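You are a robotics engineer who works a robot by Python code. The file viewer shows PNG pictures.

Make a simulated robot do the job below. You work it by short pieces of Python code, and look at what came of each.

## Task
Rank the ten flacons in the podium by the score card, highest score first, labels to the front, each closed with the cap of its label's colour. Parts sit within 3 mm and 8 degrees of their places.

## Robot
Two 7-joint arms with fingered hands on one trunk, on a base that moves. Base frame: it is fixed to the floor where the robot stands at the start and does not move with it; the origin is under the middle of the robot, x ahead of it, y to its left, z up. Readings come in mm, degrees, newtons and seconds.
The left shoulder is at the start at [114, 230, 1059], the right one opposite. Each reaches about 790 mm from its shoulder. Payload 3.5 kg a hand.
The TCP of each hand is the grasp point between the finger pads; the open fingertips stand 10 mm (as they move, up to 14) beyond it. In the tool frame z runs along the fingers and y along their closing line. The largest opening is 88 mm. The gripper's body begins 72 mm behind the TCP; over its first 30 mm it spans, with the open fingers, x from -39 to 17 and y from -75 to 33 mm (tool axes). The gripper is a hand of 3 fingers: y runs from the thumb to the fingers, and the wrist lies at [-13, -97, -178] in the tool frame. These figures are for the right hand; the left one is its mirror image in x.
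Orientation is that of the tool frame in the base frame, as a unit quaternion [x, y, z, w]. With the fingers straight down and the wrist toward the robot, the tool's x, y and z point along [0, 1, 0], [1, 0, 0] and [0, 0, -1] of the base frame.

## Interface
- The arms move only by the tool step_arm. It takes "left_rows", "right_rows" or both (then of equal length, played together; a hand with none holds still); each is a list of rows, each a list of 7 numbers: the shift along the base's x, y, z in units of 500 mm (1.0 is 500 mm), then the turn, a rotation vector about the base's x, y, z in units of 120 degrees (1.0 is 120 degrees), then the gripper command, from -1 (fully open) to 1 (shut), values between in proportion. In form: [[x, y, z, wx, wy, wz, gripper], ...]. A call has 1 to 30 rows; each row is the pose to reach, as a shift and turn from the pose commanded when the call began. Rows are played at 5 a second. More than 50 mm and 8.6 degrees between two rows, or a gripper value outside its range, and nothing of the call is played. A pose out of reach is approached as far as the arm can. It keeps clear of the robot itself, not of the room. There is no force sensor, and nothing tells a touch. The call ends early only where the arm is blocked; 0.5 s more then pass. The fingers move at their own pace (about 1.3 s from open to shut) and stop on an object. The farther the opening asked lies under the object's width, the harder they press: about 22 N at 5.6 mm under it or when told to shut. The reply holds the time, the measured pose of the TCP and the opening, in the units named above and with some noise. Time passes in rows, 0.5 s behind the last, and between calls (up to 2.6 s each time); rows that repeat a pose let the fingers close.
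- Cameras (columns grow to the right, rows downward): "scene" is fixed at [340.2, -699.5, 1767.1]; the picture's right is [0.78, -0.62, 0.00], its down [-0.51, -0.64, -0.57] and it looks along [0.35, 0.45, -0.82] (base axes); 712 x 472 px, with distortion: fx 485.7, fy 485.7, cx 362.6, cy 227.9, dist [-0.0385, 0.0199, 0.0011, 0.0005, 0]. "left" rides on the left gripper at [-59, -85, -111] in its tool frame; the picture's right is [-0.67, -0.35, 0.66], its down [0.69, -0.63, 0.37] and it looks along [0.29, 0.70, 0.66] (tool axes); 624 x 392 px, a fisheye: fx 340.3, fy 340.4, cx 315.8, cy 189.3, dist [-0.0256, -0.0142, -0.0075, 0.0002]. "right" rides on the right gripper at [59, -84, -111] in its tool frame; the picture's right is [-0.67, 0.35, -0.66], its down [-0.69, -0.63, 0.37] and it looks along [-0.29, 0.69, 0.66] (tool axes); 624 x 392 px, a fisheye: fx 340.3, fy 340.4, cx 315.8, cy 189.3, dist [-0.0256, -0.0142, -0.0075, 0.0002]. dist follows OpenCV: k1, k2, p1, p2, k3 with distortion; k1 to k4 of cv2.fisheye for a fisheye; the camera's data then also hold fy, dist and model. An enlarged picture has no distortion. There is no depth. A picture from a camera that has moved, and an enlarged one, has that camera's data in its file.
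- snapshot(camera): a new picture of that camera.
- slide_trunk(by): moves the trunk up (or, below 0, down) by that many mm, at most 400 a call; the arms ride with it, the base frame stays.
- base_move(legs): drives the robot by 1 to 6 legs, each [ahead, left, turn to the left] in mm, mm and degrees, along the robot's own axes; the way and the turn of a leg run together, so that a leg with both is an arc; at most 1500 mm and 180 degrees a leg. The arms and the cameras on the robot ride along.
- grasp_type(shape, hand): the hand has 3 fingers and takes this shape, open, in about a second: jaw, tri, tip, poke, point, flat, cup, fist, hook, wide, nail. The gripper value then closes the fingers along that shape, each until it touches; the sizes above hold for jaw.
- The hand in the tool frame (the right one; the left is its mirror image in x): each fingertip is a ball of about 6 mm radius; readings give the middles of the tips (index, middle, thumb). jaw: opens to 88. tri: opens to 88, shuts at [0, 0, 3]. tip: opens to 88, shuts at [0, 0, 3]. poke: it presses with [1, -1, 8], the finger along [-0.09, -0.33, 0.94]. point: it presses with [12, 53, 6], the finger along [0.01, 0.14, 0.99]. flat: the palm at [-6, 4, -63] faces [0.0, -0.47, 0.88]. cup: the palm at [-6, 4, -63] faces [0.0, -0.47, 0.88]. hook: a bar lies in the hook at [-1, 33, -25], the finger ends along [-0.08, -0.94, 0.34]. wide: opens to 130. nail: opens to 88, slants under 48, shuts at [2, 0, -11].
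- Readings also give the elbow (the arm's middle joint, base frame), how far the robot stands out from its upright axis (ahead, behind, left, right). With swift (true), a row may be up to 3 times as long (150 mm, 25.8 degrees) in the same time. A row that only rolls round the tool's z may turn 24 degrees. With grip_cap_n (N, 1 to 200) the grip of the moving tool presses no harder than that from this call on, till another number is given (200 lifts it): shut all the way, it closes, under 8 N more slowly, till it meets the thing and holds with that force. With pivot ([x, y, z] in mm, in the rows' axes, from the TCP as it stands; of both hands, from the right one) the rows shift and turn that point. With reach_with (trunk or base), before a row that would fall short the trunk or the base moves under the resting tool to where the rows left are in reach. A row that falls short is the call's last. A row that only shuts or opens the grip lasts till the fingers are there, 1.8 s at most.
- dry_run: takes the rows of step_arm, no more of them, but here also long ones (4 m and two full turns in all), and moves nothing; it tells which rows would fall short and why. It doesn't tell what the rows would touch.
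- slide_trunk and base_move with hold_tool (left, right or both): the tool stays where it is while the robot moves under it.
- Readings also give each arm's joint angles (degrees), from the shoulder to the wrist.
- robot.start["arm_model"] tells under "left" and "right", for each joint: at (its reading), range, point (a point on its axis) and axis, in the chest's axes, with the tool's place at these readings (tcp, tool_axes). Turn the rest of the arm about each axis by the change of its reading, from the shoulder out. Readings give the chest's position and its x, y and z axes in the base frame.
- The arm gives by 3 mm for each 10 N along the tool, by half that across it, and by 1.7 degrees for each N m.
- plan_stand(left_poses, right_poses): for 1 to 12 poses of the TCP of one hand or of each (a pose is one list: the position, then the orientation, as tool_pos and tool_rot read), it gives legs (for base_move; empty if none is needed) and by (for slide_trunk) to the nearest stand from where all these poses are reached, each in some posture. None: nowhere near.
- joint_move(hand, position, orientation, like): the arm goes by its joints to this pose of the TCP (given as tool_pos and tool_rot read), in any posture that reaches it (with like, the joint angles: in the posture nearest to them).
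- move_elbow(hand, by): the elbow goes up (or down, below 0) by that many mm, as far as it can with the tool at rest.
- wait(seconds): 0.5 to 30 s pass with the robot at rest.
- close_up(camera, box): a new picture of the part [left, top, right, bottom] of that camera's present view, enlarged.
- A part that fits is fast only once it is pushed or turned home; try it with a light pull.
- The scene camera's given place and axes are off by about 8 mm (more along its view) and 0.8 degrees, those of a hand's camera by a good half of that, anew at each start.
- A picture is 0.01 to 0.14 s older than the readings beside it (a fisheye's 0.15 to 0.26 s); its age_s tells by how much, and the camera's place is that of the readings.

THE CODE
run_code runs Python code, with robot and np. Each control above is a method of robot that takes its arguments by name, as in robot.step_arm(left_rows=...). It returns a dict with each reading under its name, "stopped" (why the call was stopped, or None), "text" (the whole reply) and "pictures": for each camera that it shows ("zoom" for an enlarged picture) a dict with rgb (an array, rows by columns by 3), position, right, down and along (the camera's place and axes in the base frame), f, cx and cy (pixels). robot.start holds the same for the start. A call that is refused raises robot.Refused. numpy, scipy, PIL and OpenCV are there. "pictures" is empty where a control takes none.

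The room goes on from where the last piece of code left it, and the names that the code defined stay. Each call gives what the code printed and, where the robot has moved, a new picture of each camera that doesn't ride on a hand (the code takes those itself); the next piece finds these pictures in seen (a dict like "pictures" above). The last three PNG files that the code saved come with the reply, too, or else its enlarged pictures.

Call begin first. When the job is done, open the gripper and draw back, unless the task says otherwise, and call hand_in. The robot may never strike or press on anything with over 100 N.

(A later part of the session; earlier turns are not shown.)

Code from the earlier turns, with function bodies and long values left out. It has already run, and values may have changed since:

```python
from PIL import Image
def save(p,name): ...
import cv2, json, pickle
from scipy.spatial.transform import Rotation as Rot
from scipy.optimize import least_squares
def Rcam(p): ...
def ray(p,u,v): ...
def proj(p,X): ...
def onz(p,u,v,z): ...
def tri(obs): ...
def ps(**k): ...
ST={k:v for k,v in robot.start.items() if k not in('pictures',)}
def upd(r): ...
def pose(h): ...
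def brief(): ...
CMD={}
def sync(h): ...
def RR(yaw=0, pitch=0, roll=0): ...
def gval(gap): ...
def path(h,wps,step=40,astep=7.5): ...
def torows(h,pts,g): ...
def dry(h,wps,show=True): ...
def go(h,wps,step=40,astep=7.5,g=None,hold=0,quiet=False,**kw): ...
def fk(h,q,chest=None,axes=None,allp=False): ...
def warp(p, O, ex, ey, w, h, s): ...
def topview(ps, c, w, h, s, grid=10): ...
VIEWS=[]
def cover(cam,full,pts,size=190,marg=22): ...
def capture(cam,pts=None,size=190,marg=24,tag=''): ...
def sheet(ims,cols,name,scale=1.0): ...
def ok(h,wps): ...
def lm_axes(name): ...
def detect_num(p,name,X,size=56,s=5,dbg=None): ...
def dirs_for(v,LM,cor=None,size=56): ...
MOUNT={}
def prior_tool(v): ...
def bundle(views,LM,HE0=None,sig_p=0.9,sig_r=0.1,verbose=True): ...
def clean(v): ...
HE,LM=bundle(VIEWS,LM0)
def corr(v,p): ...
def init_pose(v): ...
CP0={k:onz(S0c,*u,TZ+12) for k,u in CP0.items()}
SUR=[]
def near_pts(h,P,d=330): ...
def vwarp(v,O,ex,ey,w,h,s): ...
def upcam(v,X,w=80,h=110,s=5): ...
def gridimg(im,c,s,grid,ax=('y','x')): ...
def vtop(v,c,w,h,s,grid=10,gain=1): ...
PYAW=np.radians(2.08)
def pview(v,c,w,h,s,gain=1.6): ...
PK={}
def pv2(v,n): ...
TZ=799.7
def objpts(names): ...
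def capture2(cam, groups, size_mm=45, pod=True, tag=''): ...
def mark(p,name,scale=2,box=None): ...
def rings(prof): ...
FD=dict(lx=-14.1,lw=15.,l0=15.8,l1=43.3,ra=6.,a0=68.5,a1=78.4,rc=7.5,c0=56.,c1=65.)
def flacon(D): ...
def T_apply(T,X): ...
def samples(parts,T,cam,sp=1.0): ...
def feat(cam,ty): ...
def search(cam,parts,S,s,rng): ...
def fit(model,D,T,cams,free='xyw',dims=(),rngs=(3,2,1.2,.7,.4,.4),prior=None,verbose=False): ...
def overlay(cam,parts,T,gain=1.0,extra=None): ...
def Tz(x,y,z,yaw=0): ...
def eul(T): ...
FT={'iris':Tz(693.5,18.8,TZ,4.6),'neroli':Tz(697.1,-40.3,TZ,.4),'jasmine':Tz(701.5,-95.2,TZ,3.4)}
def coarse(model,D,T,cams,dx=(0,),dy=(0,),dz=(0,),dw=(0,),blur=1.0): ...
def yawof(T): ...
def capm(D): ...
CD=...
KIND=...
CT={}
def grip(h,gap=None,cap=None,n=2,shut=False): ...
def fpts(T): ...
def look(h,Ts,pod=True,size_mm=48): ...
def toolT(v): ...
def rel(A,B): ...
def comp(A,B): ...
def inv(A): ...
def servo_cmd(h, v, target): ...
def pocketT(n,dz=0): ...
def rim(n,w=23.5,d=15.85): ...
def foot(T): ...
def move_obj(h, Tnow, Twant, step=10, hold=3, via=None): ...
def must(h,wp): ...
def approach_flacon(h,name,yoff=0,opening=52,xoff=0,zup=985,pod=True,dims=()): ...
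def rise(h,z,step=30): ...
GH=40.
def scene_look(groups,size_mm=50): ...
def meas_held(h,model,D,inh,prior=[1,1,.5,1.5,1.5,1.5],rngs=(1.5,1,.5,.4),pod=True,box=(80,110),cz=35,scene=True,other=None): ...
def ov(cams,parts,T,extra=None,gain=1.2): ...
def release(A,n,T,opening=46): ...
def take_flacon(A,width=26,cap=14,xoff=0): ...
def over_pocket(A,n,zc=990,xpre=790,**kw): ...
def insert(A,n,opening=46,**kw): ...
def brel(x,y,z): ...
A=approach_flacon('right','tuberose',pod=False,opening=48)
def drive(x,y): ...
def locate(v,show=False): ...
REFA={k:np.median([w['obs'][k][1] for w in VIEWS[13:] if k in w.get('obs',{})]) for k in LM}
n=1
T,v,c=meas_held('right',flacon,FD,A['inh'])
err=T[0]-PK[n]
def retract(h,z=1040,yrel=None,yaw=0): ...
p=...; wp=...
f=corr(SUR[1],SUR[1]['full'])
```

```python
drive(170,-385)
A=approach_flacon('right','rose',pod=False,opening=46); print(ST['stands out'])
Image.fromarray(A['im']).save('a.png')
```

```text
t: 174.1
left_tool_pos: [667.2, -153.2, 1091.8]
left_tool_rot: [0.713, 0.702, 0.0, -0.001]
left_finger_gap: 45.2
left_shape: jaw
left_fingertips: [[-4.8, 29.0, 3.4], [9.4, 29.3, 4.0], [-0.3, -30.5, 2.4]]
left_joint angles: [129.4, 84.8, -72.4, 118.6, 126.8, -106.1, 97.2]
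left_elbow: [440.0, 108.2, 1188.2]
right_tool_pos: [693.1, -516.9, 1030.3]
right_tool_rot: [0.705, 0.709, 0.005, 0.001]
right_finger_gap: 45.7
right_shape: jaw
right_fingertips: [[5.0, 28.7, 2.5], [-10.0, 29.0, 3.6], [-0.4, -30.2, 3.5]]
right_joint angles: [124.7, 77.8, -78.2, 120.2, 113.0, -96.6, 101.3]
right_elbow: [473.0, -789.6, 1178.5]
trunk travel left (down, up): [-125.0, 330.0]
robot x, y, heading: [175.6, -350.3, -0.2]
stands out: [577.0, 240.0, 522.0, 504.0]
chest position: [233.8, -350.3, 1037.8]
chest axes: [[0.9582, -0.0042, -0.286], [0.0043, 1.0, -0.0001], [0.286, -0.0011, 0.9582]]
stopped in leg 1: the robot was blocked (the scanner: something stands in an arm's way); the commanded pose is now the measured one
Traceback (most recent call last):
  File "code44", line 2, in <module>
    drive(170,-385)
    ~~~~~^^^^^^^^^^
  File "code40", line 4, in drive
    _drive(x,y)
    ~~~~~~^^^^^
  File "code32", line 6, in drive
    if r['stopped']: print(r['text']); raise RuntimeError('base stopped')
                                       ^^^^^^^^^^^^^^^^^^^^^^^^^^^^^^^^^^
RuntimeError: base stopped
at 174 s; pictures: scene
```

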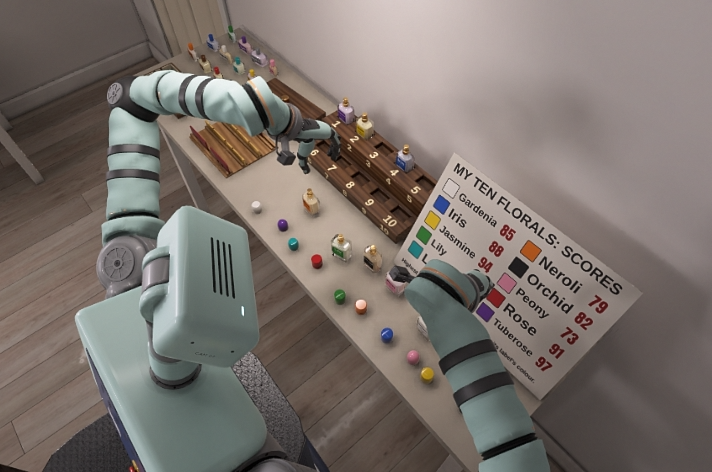

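```python
for h in CMD: sync(h)
drive(176,-120)
for cand in ([(brel(420,-330,1150),RR(-75,20))],[(brel(450,-450,1150),RR(-70,20))],[(brel(450,-450,1150),RR(-60,0))]):
    if ok('right',cand): print('ok',cand[0][0])
for cand in ([(brel(480,150,1150),RR(-70,30))],[(brel(480,100,1150),RR(-90,30))]):
    if ok('left',cand): print('ok left',cand[0][0])
```

```text
base [ 178.  -122.6   -0.6] meas-cmd [array([-2.56,  0.54, -0.3 ]), array([ 1.18, -0.39, -0.3 ])]
DRY [[598.0, -453.0, 1150.0]] right hand would fall short: row 5, 6 (row 5: joint 1, 7 at its end (1 is at the shoulder); short by 10.0 mm and 3.0 degrees; another posture of the arm reaches the last pose; with reach_with the robot looks for a place from which the rows are in reach)
right fingertips at the last pose, as now bent (base frame): [[609.0, -477.0, 1157.0], [595.0, -481.0, 1156.0], [590.0, -425.0, 1136.0]]
ok [ 628.  -572.6 1150. ]
ok [ 628.  -572.6 1150. ]
ok left [ 658.    27.4 1150. ]
ok left [ 658.   -22.6 1150. ]
at 177 s; pictures: scene
```

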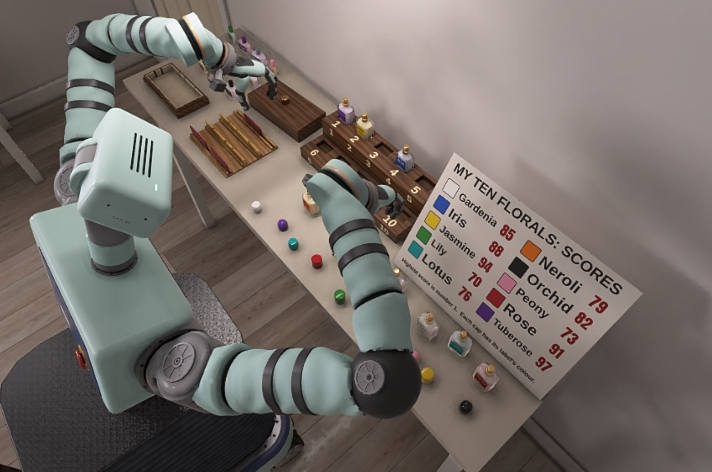

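```python
wp=[(brel(480,150,1200),RR(-75,35))]; must('left',wp); go('left',wp,hold=2)
pA=robot.snapshot(camera='left')['pictures']['left']
wp=[(brel(470,120,1330),RR(-90,45))]
pB=None
if ok('left',wp): go('left',wp,hold=2); pB=robot.snapshot(camera='left')['pictures']['left']
def level(p,az,el=0,f=300,W=700,H=600):
    a,e=np.radians(az),np.radians(el); d=np.array([np.cos(a)*np.cos(e),np.sin(a)*np.cos(e),np.sin(e)]); ex=np.cross(d,[0,0,1.]); ex/=np.linalg.norm(ex); ey=np.cross(d,ex)
    im,_,_=warp(p,p['position']+d*f,ex,ey,W,H,1)
    return {'rgb':im,'position':p['position'],'right':ex,'down':ey,'along':d,'f':f,'cx':(W-1)/2,'cy':(H-1)/2}
LA=level(pA,-90,0); LB=level(pB,-90,0) if pB else LA
sheet([np.clip(x['rgb']*1.3,0,255).astype(np.uint8) for x in (LA,LB)],2,'a.png'); print(pA['position'],pB and pB['position'])
```

```text
left at [ 656.6   27.4 1200.3] err [-1.4 -0.   0.3] rot err [ 0.01 -0.14  0.23] gap 45.2 j [99.0, 87.9, -39.0, 101.1, 162.7, -66.9, -9.0]
left at [ 647.6   -3.1 1331.1] err [-0.4 -0.6  1.1] rot err [-0.03  0.28  0.38] gap 45.2 j [108.5, 60.5, -18.2, 75.2, 161.5, -92.6, 7.6]
[ 565.7  142.5 1241.1] [ 587.1  135.3 1348.4]
at 182 s; pictures: scene, a.png
```

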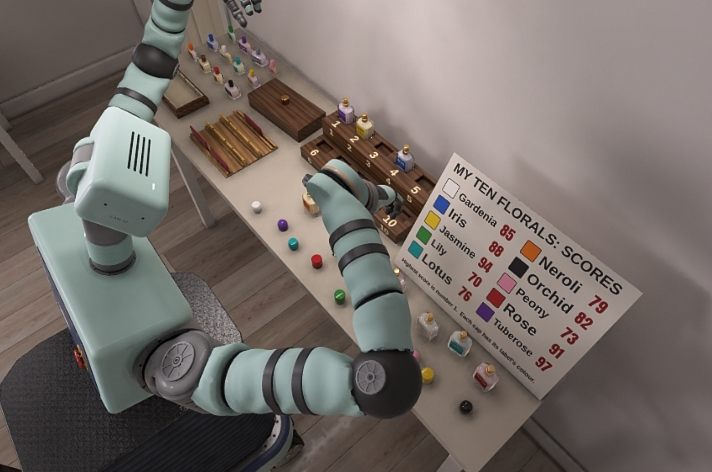

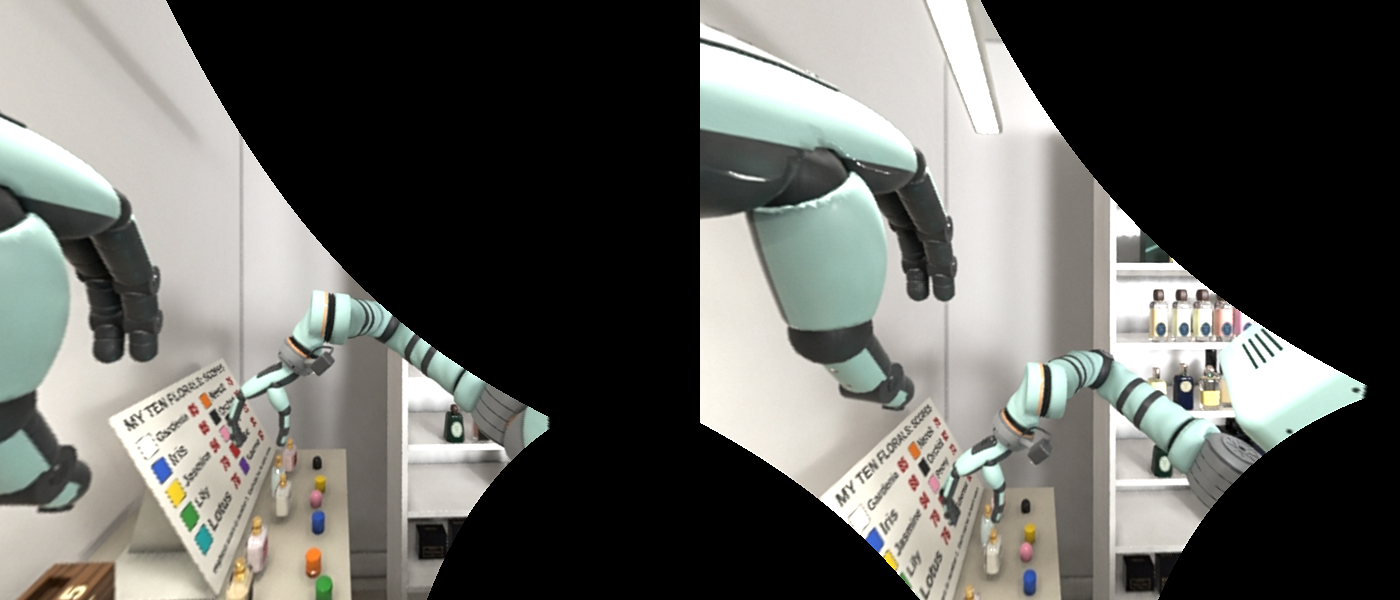

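```python
def shelfview():
    v=capture('left'); init_pose(v); f=corr(v,v['full'])
    for X in ([330,-800,1350],[330,-800,1000],[330,-800,700]):
        uv=proj(f,X)[0]; b=[int(np.clip(uv[0]-75,0,624)),int(np.clip(uv[1]-75,0,392)),int(np.clip(uv[0]+75,0,624)),int(np.clip(uv[1]+75,0,392))]
        if b[2]-b[0]>20 and b[3]-b[1]>20: v['zooms'].append(robot.close_up(camera='left',box=b)['pictures']['zoom'])
    return v
wp=[(brel(600,-100,1000),RR(0))]; must('right',wp); go('right',wp)
vA=shelfview()
wp=[(brel(600,170,1230),RR(-100,40))]; must('left',wp); go('left',wp,hold=2)
vB=shelfview()
def lev2(v,f=800,W=560,H=900,tgt=(300,-800,1050)):
    c=v['campose'][0]; d=np.array([0,-1.,0]); ex=np.array([-1.,0,0]); ey=np.array([0,0,-1.]); t=np.array(tgt)-c; O=c+t*f/(t@d)
    im,_,_=vwarp(v,O,ex,ey,W,H,1); q=O-c
    return {'rgb':im,'position':c,'right':ex,'down':ey,'along':d,'f':f,'cx':(W-1)/2-q@ex,'cy':(H-1)/2-q@ey}
LA,LB=lev2(vA),lev2(vB); sheet([LA['rgb'],LB['rgb']],2,'a.png'); print(LA['position'],LB['position'])
```

```text
right at [ 778.2 -220.6  998.3] err [ 0.2  1.9 -1.7] rot err [-0.32 -0.32 -0.16] gap 45.7 j [119.5, 57.7, -79.3, 100.0, 103.8, -94.1, 99.2]
DRY [[778.0, 48.0, 1230.0]] left hand would fall short: row 3 (row 3: the arm is stretched; short by 10.0 mm and 1.0 degrees; no clear posture reaches the last pose from here; it does with the base 100.0 mm ahead and 0.0 to the left; it does with the tool turned by [-4.0, -23.0, 19.0] degrees about the base axes; with reach_with the robot looks for a place from which the rows are in reach)
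left fingertips at the last pose, as now bent (base frame): [[769.0, 25.0, 1246.0], [783.0, 21.0, 1246.0], [781.0, 69.0, 1208.0]]
Traceback (most recent call last):
  File "code47", line 10, in <module>
    wp=[(brel(600,170,1230),RR(-100,40))]; must('left',wp); go('left',wp,hold=2)
                                           ~~~~^^^^^^^^^^^
  File "code32", line 12, in must
    if not ok(h,wp): raise RuntimeError('not in reach')
                     ^^^^^^^^^^^^^^^^^^^^^^^^^^^^^^^^^^
RuntimeError: not in reach
at 183 s; pictures: scene, 471_zoom.png, 472_zoom.png, 473_zoom.png
```

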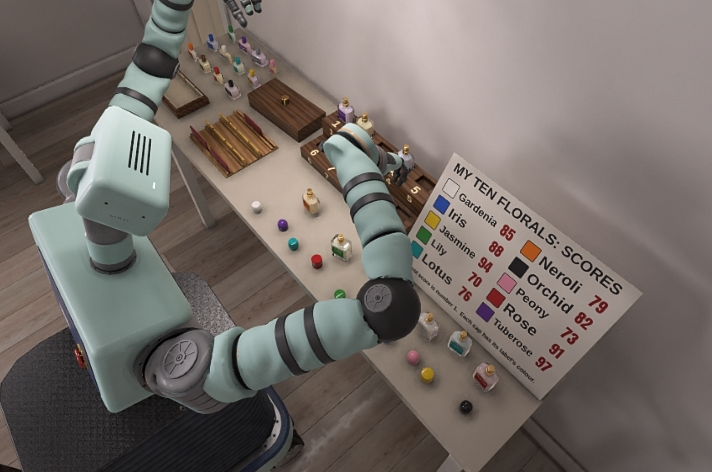

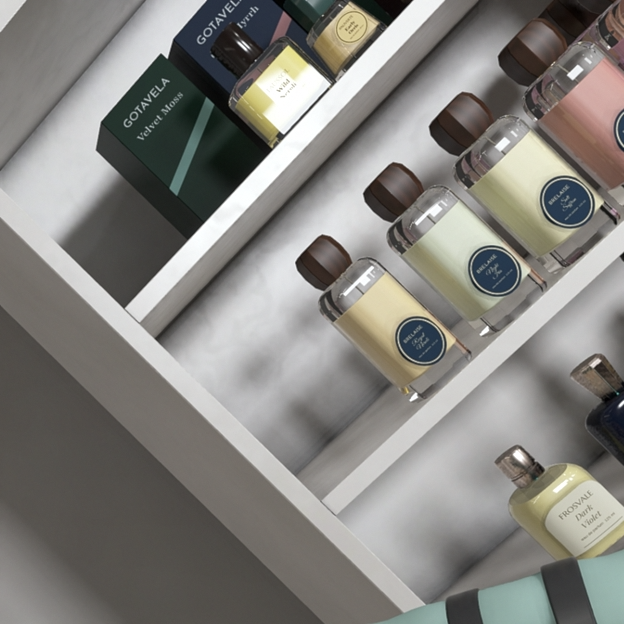

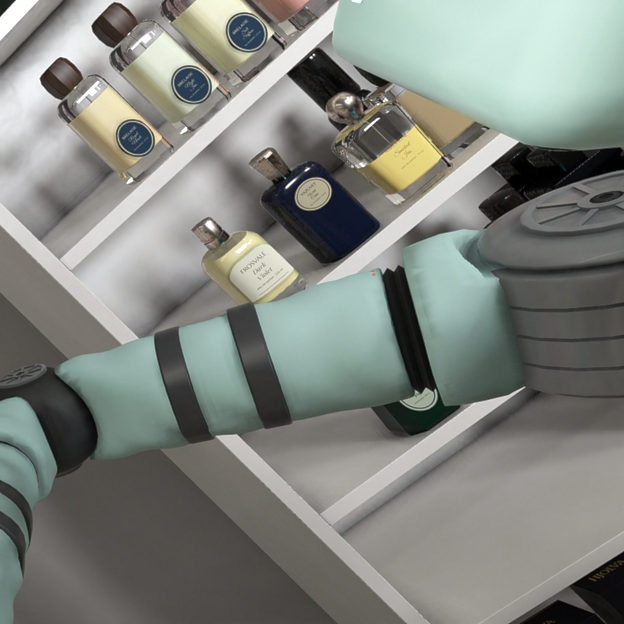

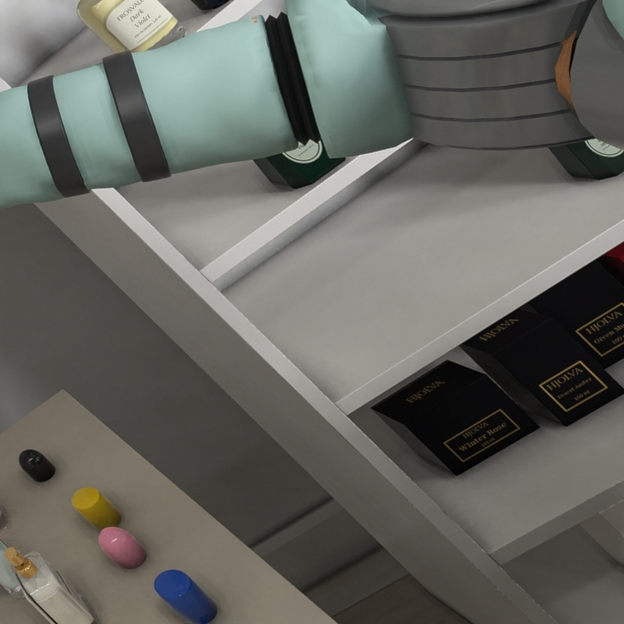

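```python
wp=[(brel(540,130,1150),RR(-85,35))]; must('left',wp); go('left',wp,hold=2)
vB=shelfview()
def lev2(v,f=800,W=400,H=800,tgt=(330,-800,1100)):
    c=v['campose'][0]; d=np.array([0,-1.,0]); ex=np.array([-1.,0,0]); ey=np.array([0,0,-1.]); t=np.array(tgt)-c; O=c+t*f/(t@d)
    im,_,_=vwarp(v,O,ex,ey,W,H,1); q=O-c
    return {'rgb':im,'position':c,'right':ex,'down':ey,'along':d,'f':f,'cx':(W-1)/2-q@ex,'cy':(H-1)/2-q@ey}
LA,LB=lev2(vA),lev2(vB); sheet([LA['rgb'],LB['rgb']],2,'a.png'); print(LA['position'],LB['position'])
```

```text
left at [ 716.7    8.9 1150. ] err [-1.3  1.4  0. ] rot err [-0.21  0.16  0.12] gap 45.2 j [83.7, 55.8, -10.5, 86.8, 148.7, -95.6, 0.9]
[ 585.44  135.8  1344.1 ] [ 644.01  137.93 1187.23]
at 184 s; pictures: scene, a.png
```

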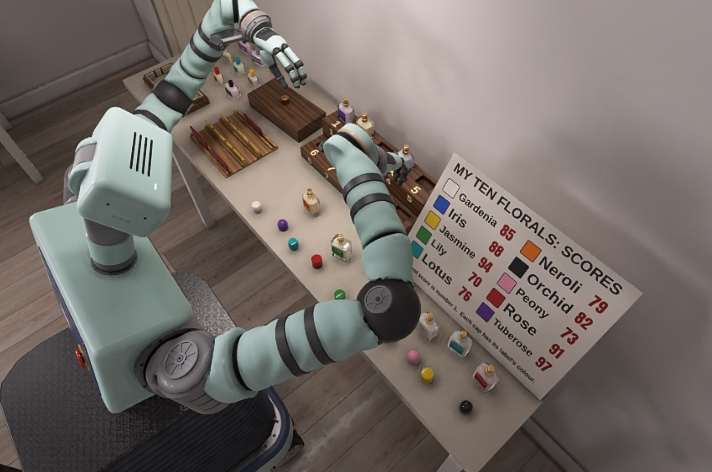

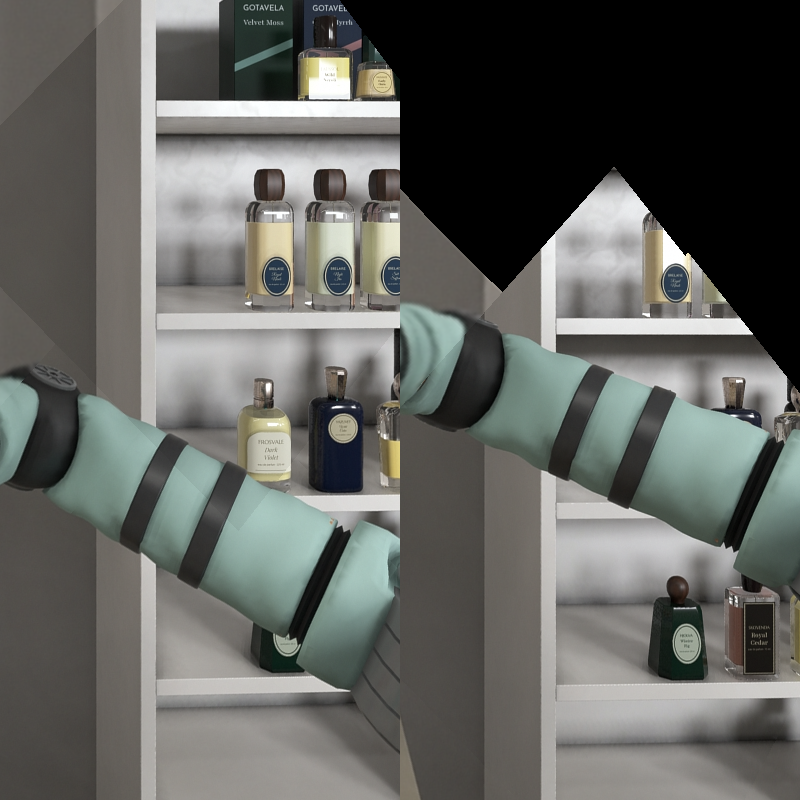

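```python
for a,b in (((156.5,314),(156.5,319)),((156.5,680),(156.5,685)),((141,314),(141,319)),((277,276),(275,283))):
    print(tri([(LA,*a),(LB,*b)]))
wp=[(brel(500,180,1120),RR(-30,10)),(brel(490,200,1090),RR(0))]; must('left',wp); go('left',wp); brief()
```

```text
(array([ 372.68, -830.71, 1194.93]), array([0.92, 0.92]))
(array([ 371.86, -834.01,  750.5 ]), array([1.04, 1.04]))
(array([ 391.41, -830.77, 1194.93]), array([0.91, 0.91]))
(array([ 221.22, -848.04, 1239.22]), array([0.35, 0.35]))
left at [ 668.4   78.9 1090.2] err [0.4 1.4 0.2] rot err [0.16 0.16 0.4 ] gap 45.2 j [113.9, 81.9, -53.3, 118.8, 129.1, -118.5, 104.8]
left [ 668.4   78.9 1090.2] rot vs down [0.16 0.16 0.4 ] gap 45.2 j [113.9, 81.9, -53.3, 118.8, 129.1, -118.5, 104.8] elb [466.4, 336.7, 1158.7]
right [ 776.8 -221.   999.6] rot vs down [-0.41 -0.41  0.  ] gap 45.7 j [119.8, 57.8, -79.2, 99.9, 104.1, -94.3, 99.1] elb [543.0, -487.7, 1159.3]
t 187.6 base [178.0, -122.5, -0.6] chest [234.8, -124.5, 1039.0] trunk [-125.0, 330.0] out [658.0, 240.0, 526.0, 424.0]
at 188 s; pictures: scene
```

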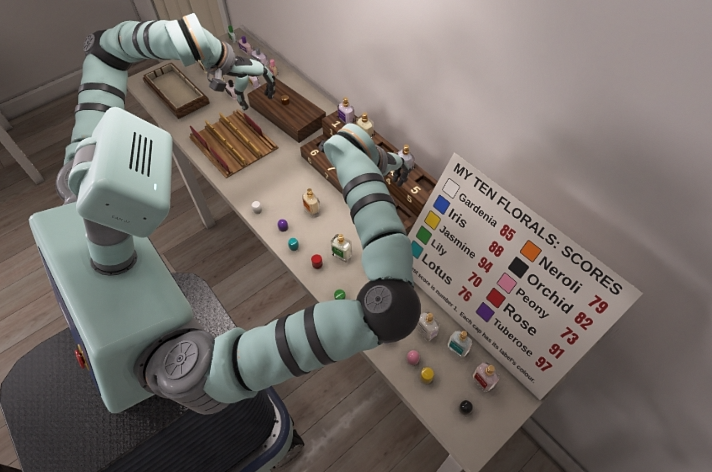

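```python
wp=[([740,-400,1000],RR(0)),([716,-560,990],RR(0))]; must('right',wp); go('right',wp); print(ST['right_elbow'])
A=approach_flacon('right','rose',pod=False,opening=46); print(ST['stands out'],ST['right_elbow'])
Image.fromarray(A['im']).save('a.png')
```

```text
right at [ 714.7 -559.7  987.7] err [-1.3  0.3 -2.3] rot err [-0.24 -0.41  0.  ] gap 45.7 j [98.0, 108.5, -71.6, 105.0, 113.8, -70.5, 43.0]
[336.7, -644.0, 1136.4]
right at [ 713.6 -603.4  903.7] err [-2.45  0.95 -1.3 ] rot err [ 0.07 -0.25  0.1 ] gap 45.7 j [86.8, 109.5, -77.2, 103.4, 104.9, -51.9, 37.1]
rose [ 715.28 -606.79  799.38] yaw -3.0 [(170, 171)] vs survey [-0.77 -2.44 -0.32] {}
[599.0, 240.0, 525.0, 589.0] [327.4, -646.8, 1128.1]
at 193 s; pictures: scene, a.png
```

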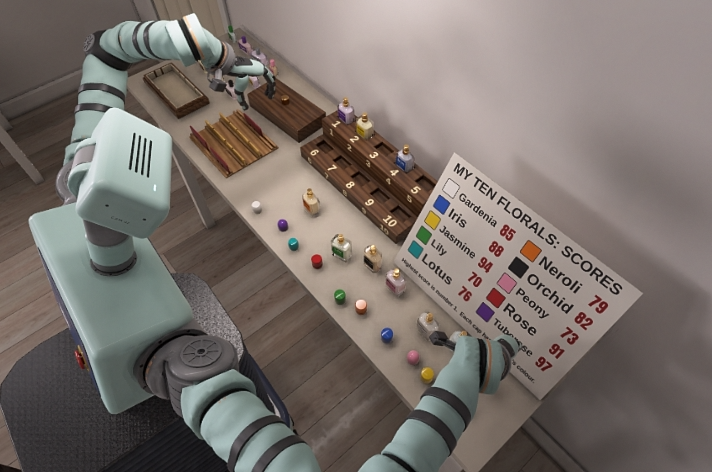

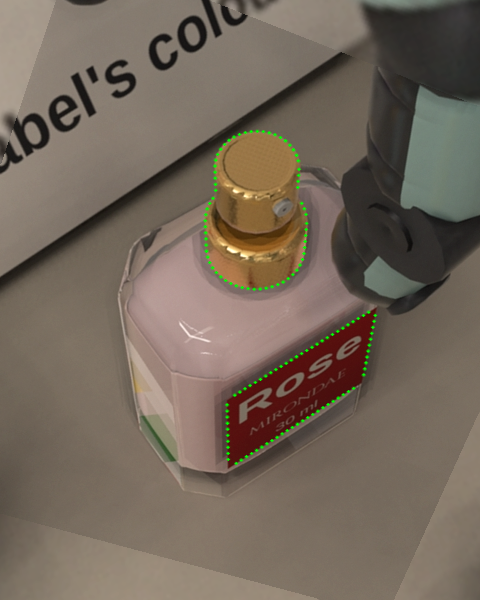

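```python
def over_pocket(A,n,zc=990,xpre=790,**kw):
    h=A['h']; tt=comp(pocketT(n,14),inv(A['inh']))
    wp=[([xpre,tt[0][1],zc],tt[1],35),([tt[0][0],tt[0][1],zc],tt[1],30),(tt[0],tt[1],15)]
    must(h,wp+[(tt[0]-[0,0,30],tt[1])]); go(h,wp,hold=3)
    T,v,c=meas_held(h,flacon,FD,A['inh'],rngs=(2,1.5,1,.5,.4),prior=[2,2,1.5,2,2,2],**kw); A['inh']=rel(v['toolfit'],T)
    for it in range(3):
        move_obj(h,T,pocketT(n,3))
        T,v,c=meas_held(h,flacon,FD,A['inh'],**kw); err=T[0]-PK[n]; er=eul(T)-[0,0,np.degrees(PYAW)]; print('err',err,er)
        if np.abs(err[:2]).max()<0.8 and np.abs(er).max()<1.0: break
    A['Tn']=T; A['im3']=ov(c,flacon(FD),T,[rim(n),foot(T)]); A['good']=np.abs(err[:2]).max()<1.0 and len(v['obs'])>=1
    return A['good']
def show(A,keys=('im2','im3','im4'),scale=0.6):
    ims=[A[k] for k in keys if k in A]; H=max(i.shape[0] for i in ims)
    im=np.hstack([np.pad(i,((0,H-i.shape[0]),(0,0),(0,0))) for i in ims]); Image.fromarray(cv2.resize(im,None,fx=scale,fy=scale,interpolation=cv2.INTER_AREA)).save('a.png')
take_flacon(A)
rise('right',1000)
wp=[([735,-420,1000],RR(0),35),(brel(550,-150,1000),RR(0),35)]; must('right',wp); go('right',wp)
drive(225,60)
if over_pocket(A,3): insert(A,3)
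show(A)
```

```text
right gap 33.5 tips [[5.1, 22.6, 3.2], [-10.3, 23.7, 2.7], [-0.6, -24.6, 3.2]] pos-cmd [-0.21  2.29 -1.82] 
right gap 22.7 tips [[5.7, 17.4, 2.3], [-9.4, 18.0, 3.4], [-0.2, -17.0, 1.5]] pos-cmd [-0.21  2.19 -2.02] 
  held at [ 716.24 -607.26  820.12] rot [-0.36  0.7  -2.86] [(106, 199)] shift in hand [-0.5  -0.51  0.57]
in hand [-0.53 -0.47 39.42] gap 22.2
right at [ 728.1 -271.5  998.2] err [ 0.1  1.  -1.8] rot err [-0.24 -0.24 -0.16] gap 21.5 j [113.7, 69.9, -71.4, 115.0, 106.3, -99.4, 102.8]
base [225.2  67.    0.2] meas-cmd [array([-0.56, -2.32, -0.3 ]), array([-2.24, -2.69, -1.9 ])]
right at [916.5 -53.5 942.3] err [ 0.61  0.83 -0.83] rot err [ 0.02 -0.01  0.09] gap 21.1 j [104.9, 50.5, -69.9, 80.1, 91.1, -86.0, 79.5]
  held at [916.75 -53.63 901.47] rot [ 0.76 -0.79  2.57] [(105, 196), (121, 156)] shift in hand [ 0.86 -0.06 -1.09]
  held at [915.21 -55.42 893.32] rot [-0.23  0.64  0.39] [(88, 198), (122, 155)] shift in hand [-0.76 -0.39  0.64]
err [-0.82 -0.81  3.62] [-0.23  0.64 -1.69]
  held at [917.14 -53.76 891.67] rot [ 0.13 -0.18  1.78] [(102, 199), (122, 157)] shift in hand [ 0.01  0.3  -0.03]
err [1.1  0.85 1.97] [ 0.13 -0.18 -0.3 ]
  held at [916.46 -54.51 892.56] rot [-0.04 -0.05  2.05] [(102, 198), (124, 157)] shift in hand [-0.04  0.13 -0.14]
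err [0.43 0.1  2.86] [-0.04 -0.05 -0.03]
  held at [915.82 -54.73 884.31] rot [-0.32 -0.37  2.34] [(101, 197), (128, 157)] shift in hand [ 0.14  0.05 -0.06]
err [-0.21 -0.12 -5.39]
  held at [915.7  -54.07 876.05] rot [ 0.35 -0.56  2.15] [(104, 198), (123, 157)] shift in hand [0.27 0.58 0.23]
err [ -0.33   0.54 -13.65]
right gap 45.5 tips [[5.8, 29.2, 3.8], [-9.2, 29.4, 3.0], [-0.2, -30.4, 3.4]] pos-cmd [-0.52  0.61 -2.33] 
PLACED rose 3 [ -0.56   0.25 -13.13] [-0.29 -0.17  1.87] [(170, 170)]
at 218 s; pictures: scene, a.png
```

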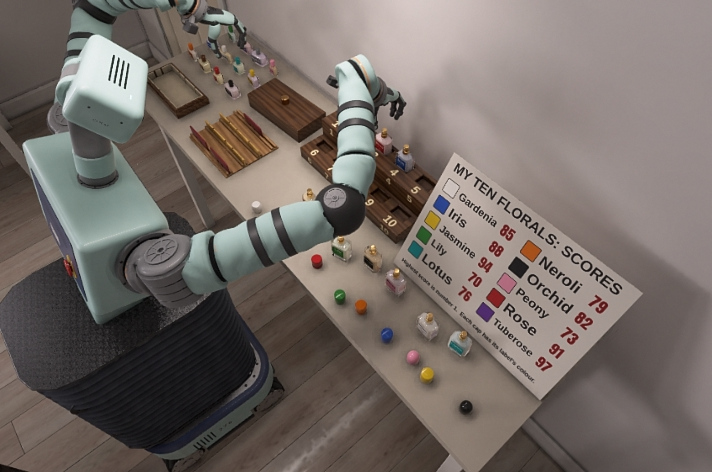

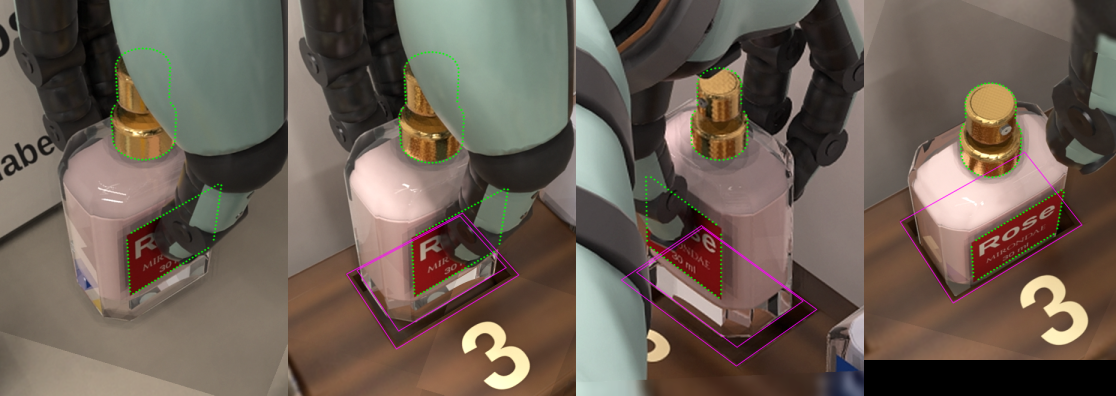

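```python
retract('right',1030)
drive(185,-120)
wp=[([700,-400,1000],RR(0))]; must('right',wp); go('right',wp)
A=approach_flacon('right','gardenia',pod=False,opening=48); print(ST['right_elbow'])
Image.fromarray(A['im']).save('a.png')
```

```text
base [ 179.3 -122.8   -0. ] meas-cmd [array([5.79, 3.3 , 0.  ]), array([ 5.49,  4.24, -1.6 ])]
right at [ 700.  -401.8  999.2] err [ 0.  -1.8 -0.8] rot err [-0.08  0.08  0.  ] gap 45.5 j [107.4, 96.8, -67.7, 122.8, 110.0, -88.5, 81.4]
right at [ 698.8 -457.   904.1] err [-0.39 -0.86 -0.9 ] rot err [0.17 0.16 0.14] gap 47.8 j [91.9, 103.8, -72.1, 125.6, 91.8, -68.5, 75.4]
gardenia [ 700.24 -456.95  797.67] yaw -2.9 [(103, 169)] vs survey [ 1.06 -0.81 -2.03] {}
[374.6, -637.2, 1117.3]
at 227 s; pictures: scene, a.png
```

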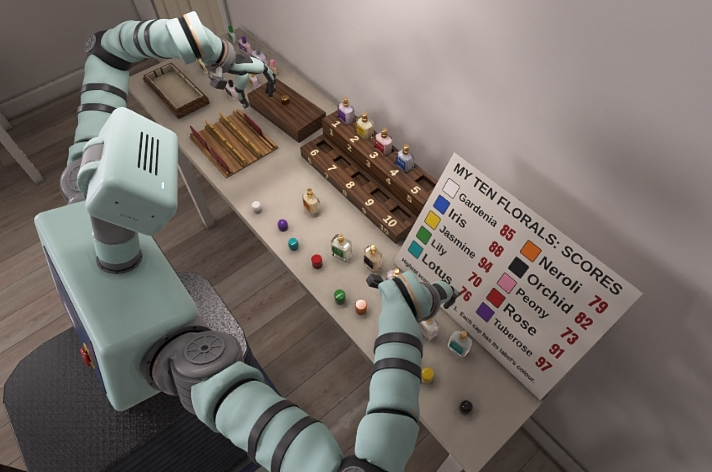

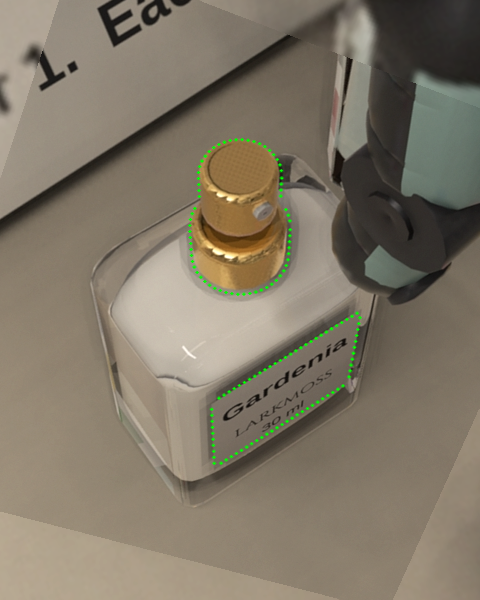

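```python
LABGAIN=3.0
def feat(cam,ty):
    key='_f'+ty+str(LABGAIN)
    if key not in cam:
        f=cv2.GaussianBlur(cam['rgb'].astype(np.float32),(0,0),0.9)
        if ty=='gold': g=((f[...,0]-f[...,2])/(f[...,0]+12))[...,None]*200
        else: g=np.log(f+25)*100*LABGAIN
        cam[key]=g
    return cam[key]
c=upcam(A['v'],A['T'][0]+[0,0,42],80,100,6)
T2,D,info,sd=fit(flacon,FD,Tz(699.5,-456.5,TZ,-2.9),[c],free='xyzw',rngs=(1.2,.7,.5,.3),prior=[5,5,.3,1,1,10]); print(T2[0],yawof(T2),info)
A['T']=T2; A['cp'],A['cR']=servo_cmd('right',A['v'],(T2[0]+[0,0,GH],RR(yawof(T2))))
take_flacon(A)
rise('right',1000)
wp=[(brel(550,-170,1000),RR(0),35)]; must('right',wp); go('right',wp)
drive(225,-60)
print(over_pocket(A,5))
show(A,('im2','im3'),0.9)
```

```text
[ 699.74 -456.37  798.87] -2.500302178889308 [(125, 170)]
right gap 35.2 tips [[5.0, 22.6, 3.5], [-10.0, 23.5, 4.2], [1.2, -24.4, 1.6]] pos-cmd [-0.15 -0.43  0.4 ] 
right gap 22.2 tips [[4.9, 16.2, 2.9], [-8.5, 15.7, 3.7], [0.0, -18.0, 1.9]] pos-cmd [-1.15 -0.13 -0.7 ] 
  held at [ 698.43 -457.93  817.14] rot [ 0.95  2.83 -7.08] [(100, 200)] shift in hand [-1.35 -0.05 -0.91]
in hand [-0.11 -1.35 40.91] gap 21.3
right at [ 729.1 -294.4  999.6] err [-0.2 -1.6 -0.4] rot err [-0.   -0.   -0.16] gap 21.6 j [113.9, 75.3, -70.7, 117.1, 108.0, -98.8, 100.2]
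base [227. -60.   0.] meas-cmd [array([-2.9,  2.1, -1.1]), array([-2.7,  1.4, -1.2])]
right at [ 921.4 -201.6  944.9] err [0.82 0.11 0.53] rot err [-0.06 -0.13 -0.12] gap 20.9 j [103.6, 55.4, -68.2, 83.9, 90.1, -83.0, 72.5]
  held at [ 922.08 -202.82  904.07] rot [-0.21 -1.14  3.73] [(101, 199), (46, 153)] shift in hand [-0.16  0.34  1.26]
  held at [ 921.96 -202.34  893.35] rot [ 0.19 -0.38  2.73] [(102, 198), (49, 153)] shift in hand [-0.03  0.31  0.33]
err [0.56 0.27 3.89] [ 0.19 -0.38  0.65]
True
at 242 s; pictures: scene, a.png
```

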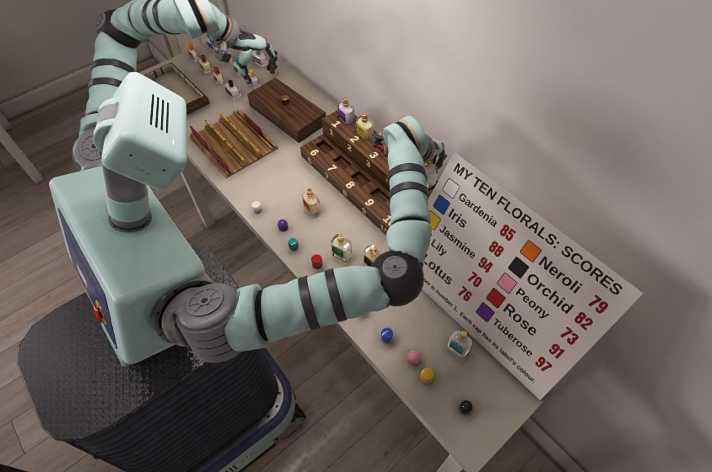

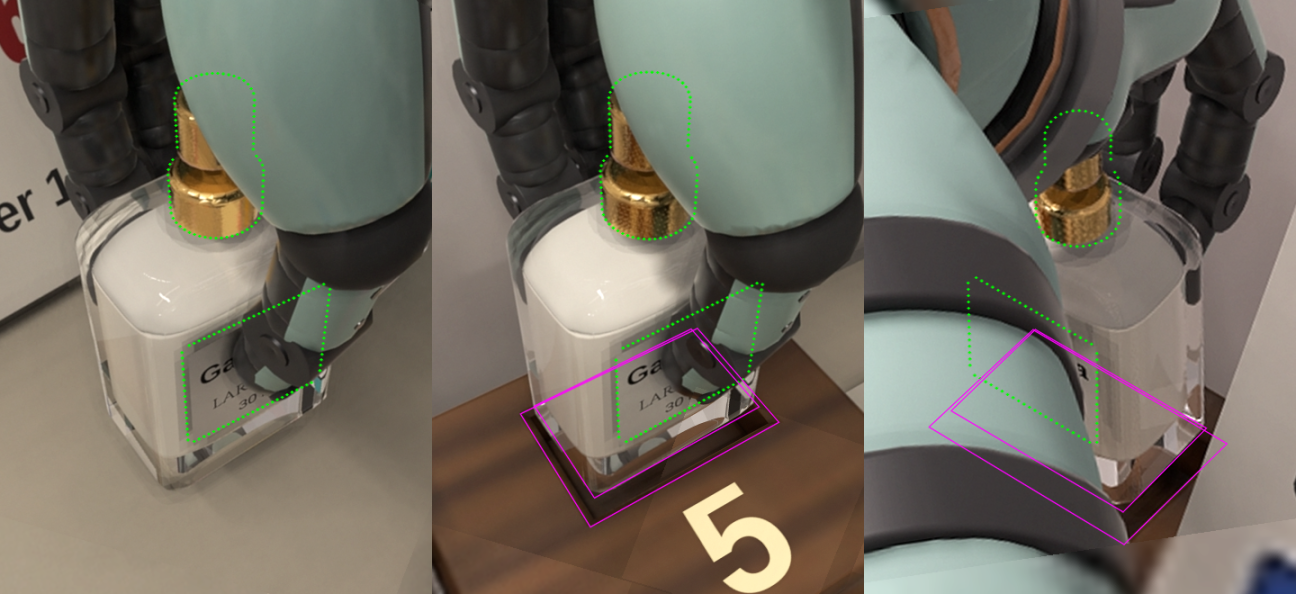

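```python
insert(A,5); show(A,('im4',),0.9); LABGAIN=1.0
```

```text
held at [ 920.5  -201.98  882.83] rot [-0.24  0.02  1.08] [(94, 202), (36, 155)] shift in hand [-1.31  0.24  0.96]
err [-0.91  0.63 -6.63]
  held at [ 920.58 -202.35  877.57] rot [ 0.08 -0.09  1.19] [(99, 201), (43, 153)] shift in hand [-1.74  0.77  1.74]
err [ -0.82   0.25 -11.89]
  held at [ 920.37 -202.25  877.25] rot [ 1.02 -0.    1.13] [(91, 203), (52, 153)] shift in hand [-1.74  0.95  2.19]
err [ -1.04   0.36 -12.21]
NOT DOWN
at 246 s; pictures: scene, a.png
```

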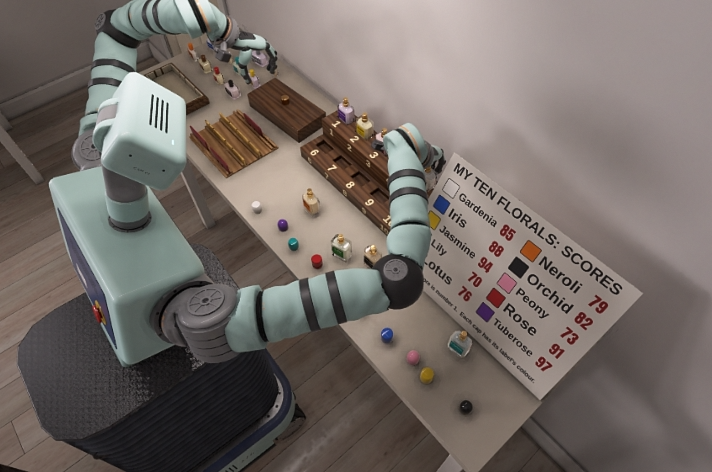

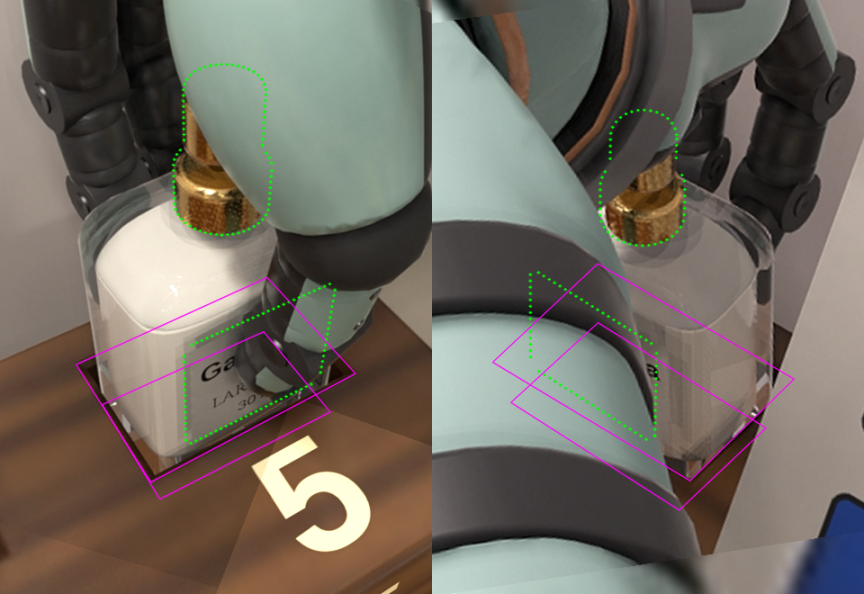

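```python
LABGAIN=3.0; release(A,5,A['Tn']); LABGAIN=1.0
retract('right',1040,yrel=-200)
ims=[]
w=scene_look([fpts(pocketT(n,-13.7)) for n in range(1,6)],52)
for k,n in (('tuberose',1),('jasmine',2),('rose',3),('iris',4),('gardenia',5)):
    c=upcam(w,PK[n]+[0,0,28],60,90,4.5); LABGAIN=3.0 if k=='gardenia' else 1.
    T,_,info,sd=fit(flacon,FD,Tz(FT[k][0][0],FT[k][0][1],PK[n][2]-13.7,yawof(FT[k])),[c],free='xyw',rngs=(1.5,1,.5,.4)); print(k,T[0]-PK[n],yawof(T),info,'hand',FT[k][0]-PK[n]); ims.append(overlay(c,flacon(FD),T,1.2,[rim(n)]))
LABGAIN=1.
sheet(ims,5,'a.png')
```

```text
right gap 44.6 tips [[4.5, 28.1, 2.7], [-10.8, 28.3, 3.7], [0.4, -30.2, 3.1]] pos-cmd [ 0.69 -0.8   0.09] 
PLACED gardenia 5 [ -0.85   0.09 -15.6 ] [1.09 1.76 2.15] [(80, 174)]
tuberose [  0.09   0.41 -13.7 ] 1.1962579429255267 [(137, 153)] hand [  0.19   0.88 -13.52]
jasmine [ -0.42  -0.68 -13.7 ] 2.3342190383430683 [(141, 156)] hand [ -0.35  -0.71 -13.7 ]
rose [ -0.61   0.3  -13.7 ] 1.952735900909311 [(149, 157)] hand [ -0.56   0.25 -13.13]
iris [  0.93   0.02 -13.7 ] 2.5677235550948443 [(145, 155)] hand [  1.     0.22 -12.94]
gardenia [  0.29  -0.55 -13.7 ] 5.758704711719006 [(113, 155)] hand [ -0.85   0.09 -15.6 ]
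at 252 s; pictures: scene, a.png
```

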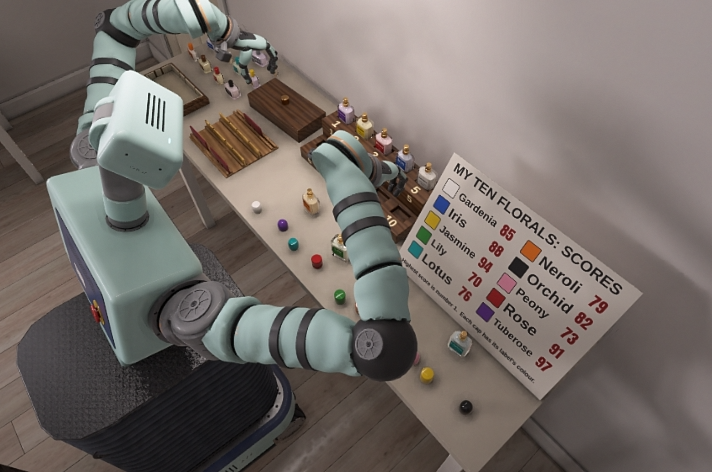

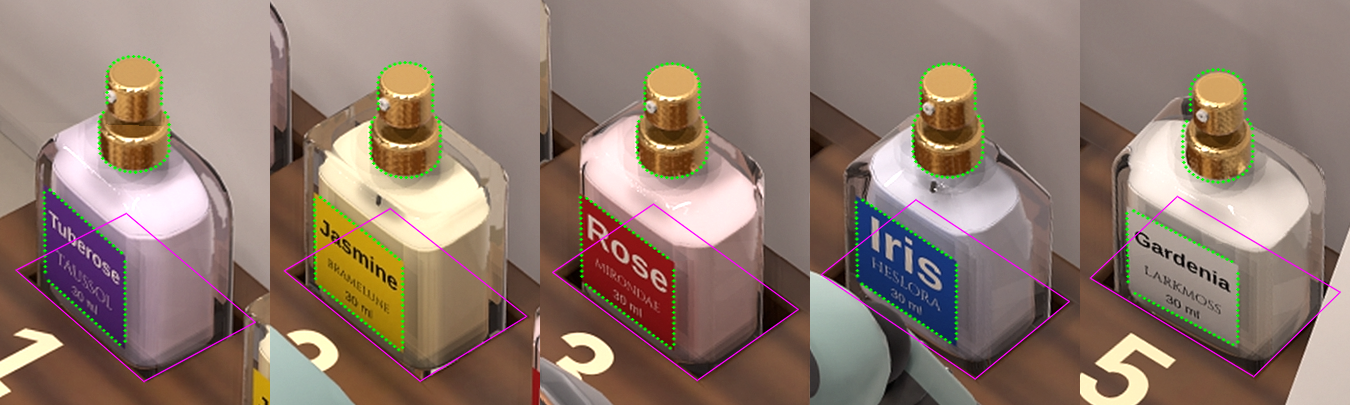

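```python
CD['dome'].update(r=12.4,h=28.4,dh=14.5); CD['bar'].update(r=12.4,h=26.4,rb=10.6,rt=9.6); CD['cyl'].update(r=12.3,h=26.,ch=0.6)
CD['grv']=dict(kind='cyl',r=12.45,h=25.8,ch=1.2,piv=13.); KIND.update(red='grv',orange='grv')
CT['red']=Tz(614.2,-177.7,TZ)
for k in CP0:
    if k not in CT: CT[k]=Tz(CP0[k][0]-2,CP0[k][1]-2.5,TZ)
CH=14.
def cpts(T): return T_apply(T,np.array([[0,0,0.],[0,0,27]]))
def approach_cap(h,k,yaw=0,opening=44,zup=960,pod=True,dims=()):
    T=CT[k]; D=CD[KIND[k]]; Rg=RR(yaw); xo=np.array([2. if h=='left' else -2.,0,0]); P=T[0]-Rg.apply(xo)
    wp=[([P[0],P[1],zup],Rg),([P[0],P[1],TZ+58],Rg,25)]
    must(h,wp+[([P[0],P[1],TZ+CH-3],Rg)]); go(h,wp,g=gval(opening),hold=3)
    v=look(h,[cpts(T)],pod=pod,size_mm=46); c=upcam(v,T[0]+[0,0,13],56,60,7)
    Tc=coarse(capm,D,T,[c],np.arange(-6,6.1,.75),np.arange(-6,6.1,.75))
    T2,D2,info,sd=fit(capm,D,Tc,[c],free='xy',rngs=(1.5,1,.5,.4),dims=dims)
    print(k,T2[0],info,'vs survey',T2[0]-T[0],{a:round(float(D2[a]),2) for a in dims})
    cp,cR=servo_cmd(h,v,(T2[0]+[0,0,CH]-Rg.apply(xo),Rg))
    return dict(h=h,name=k,T=T2,D=D,cp=cp,cR=cR,im=overlay(c,capm(D2),T2,1.2),v=v,Rg=Rg,xo=xo,pod=pod)
wp=[(brel(520,-300,1070),RR(10))]; must('right',wp); go('right',wp)
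drive(180,0)
wp=[([660,60,1000],RR(0))]; must('left',wp); go('left',wp)
A=approach_cap('left','purple'); show(A,('im',),1)
```

```text
right at [ 748.3 -361.1 1069.4] err [ 1.3 -1.1 -0.6] rot err [-0.06 -0.25 -0.34] gap 44.7 j [107.8, 97.6, -59.5, 111.3, 123.5, -93.0, 61.8]
base [181.7  -0.2  -0.3] meas-cmd [array([-2.98,  0.67,  2.4 ]), array([1.28, 0.42, 0.2 ])]
left at [661.4  60.2 999. ] err [ 1.4  0.2 -1. ] rot err [-0.16  0.    0.16] gap 45.2 j [117.5, 57.1, -66.6, 122.9, 116.3, -117.0, 130.5]
left at [612.3 -42.2 856.8] err [ 1.96  0.02 -0.9 ] rot err [-0.08 -0.08  0.16] gap 44.6 j [113.0, 31.3, -83.5, 121.8, 98.4, -115.4, 154.6]
purple [609.95 -40.5  799.7 ] [(78, 96)] vs survey [-0.38 -0.28  0.  ] {}
at 261 s; pictures: scene, a.png
```

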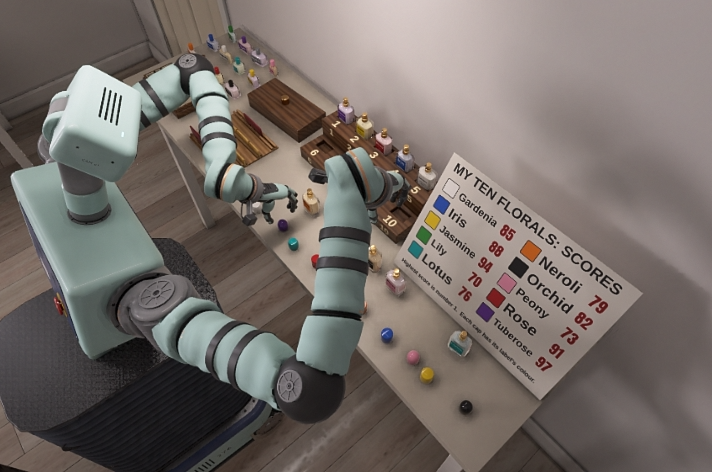

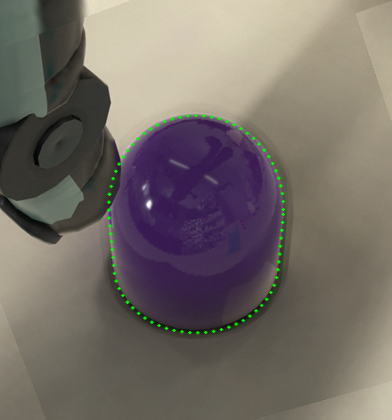

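```python
def take_cap(A,cap=12):
    h=A['h']; cp,cR=A['cp'],A['cR']
    go(h,[(cp+[0,0,36],cR,15),(cp+[0,0,8],cR,14),(cp,cR,5)],hold=2,quiet=True)
    grip(h,gap=32); grip(h,shut=True,cap=cap,n=3)
    if not 15<ST[h+'_finger_gap']<26: raise RuntimeError('odd gap')
    p=CMD[h][0]; go(h,[(p+[0,0,25],None,8)],hold=3,quiet=True)
    inh=(A['xo']+[0,0,CH],A['Rg'].inv())
    T,v,c=meas_held(h,capm,A['D'],inh,prior=[2,2,.7,3,3,3],rngs=(2.5,1.5,1,.5,.4),pod=False,box=(64,70),cz=13)
    A['inh']=rel(v['toolfit'],T); A['im2']=ov(c,capm(A['D']),T); print('in hand',A['inh'][0],'gap',ST[h+'_finger_gap'])
take_cap(A)
Tg=comp(pose('left'),A['inh']); w=scene_look([cpts(Tg)],70); c=upcam(w,Tg[0]+[0,0,13],64,70,6); A['im3']=overlay(c,capm(A['D']),Tg,1.2)
show(A,('im2','im3'),1.3)
```

```text
left gap 32.0 tips [[-4.5, 22.5, 3.8], [9.0, 21.1, 2.8], [1.0, -22.3, 1.7]] pos-cmd [-0.17  0.76 -2.35] 
left gap 18.6 tips [[-4.6, 14.3, 2.9], [9.5, 13.1, 3.5], [0.1, -14.9, 1.8]] pos-cmd [-0.17  0.76 -2.35] 
  held at [610.46 -40.06 824.99] rot [ 1.11 -1.52  0.15] [(69, 98)] shift in hand [ 1.04  0.64 -0.46]
in hand [ 2.63  1.04 14.46] gap 18.7
at 267 s; pictures: scene, a.png
```

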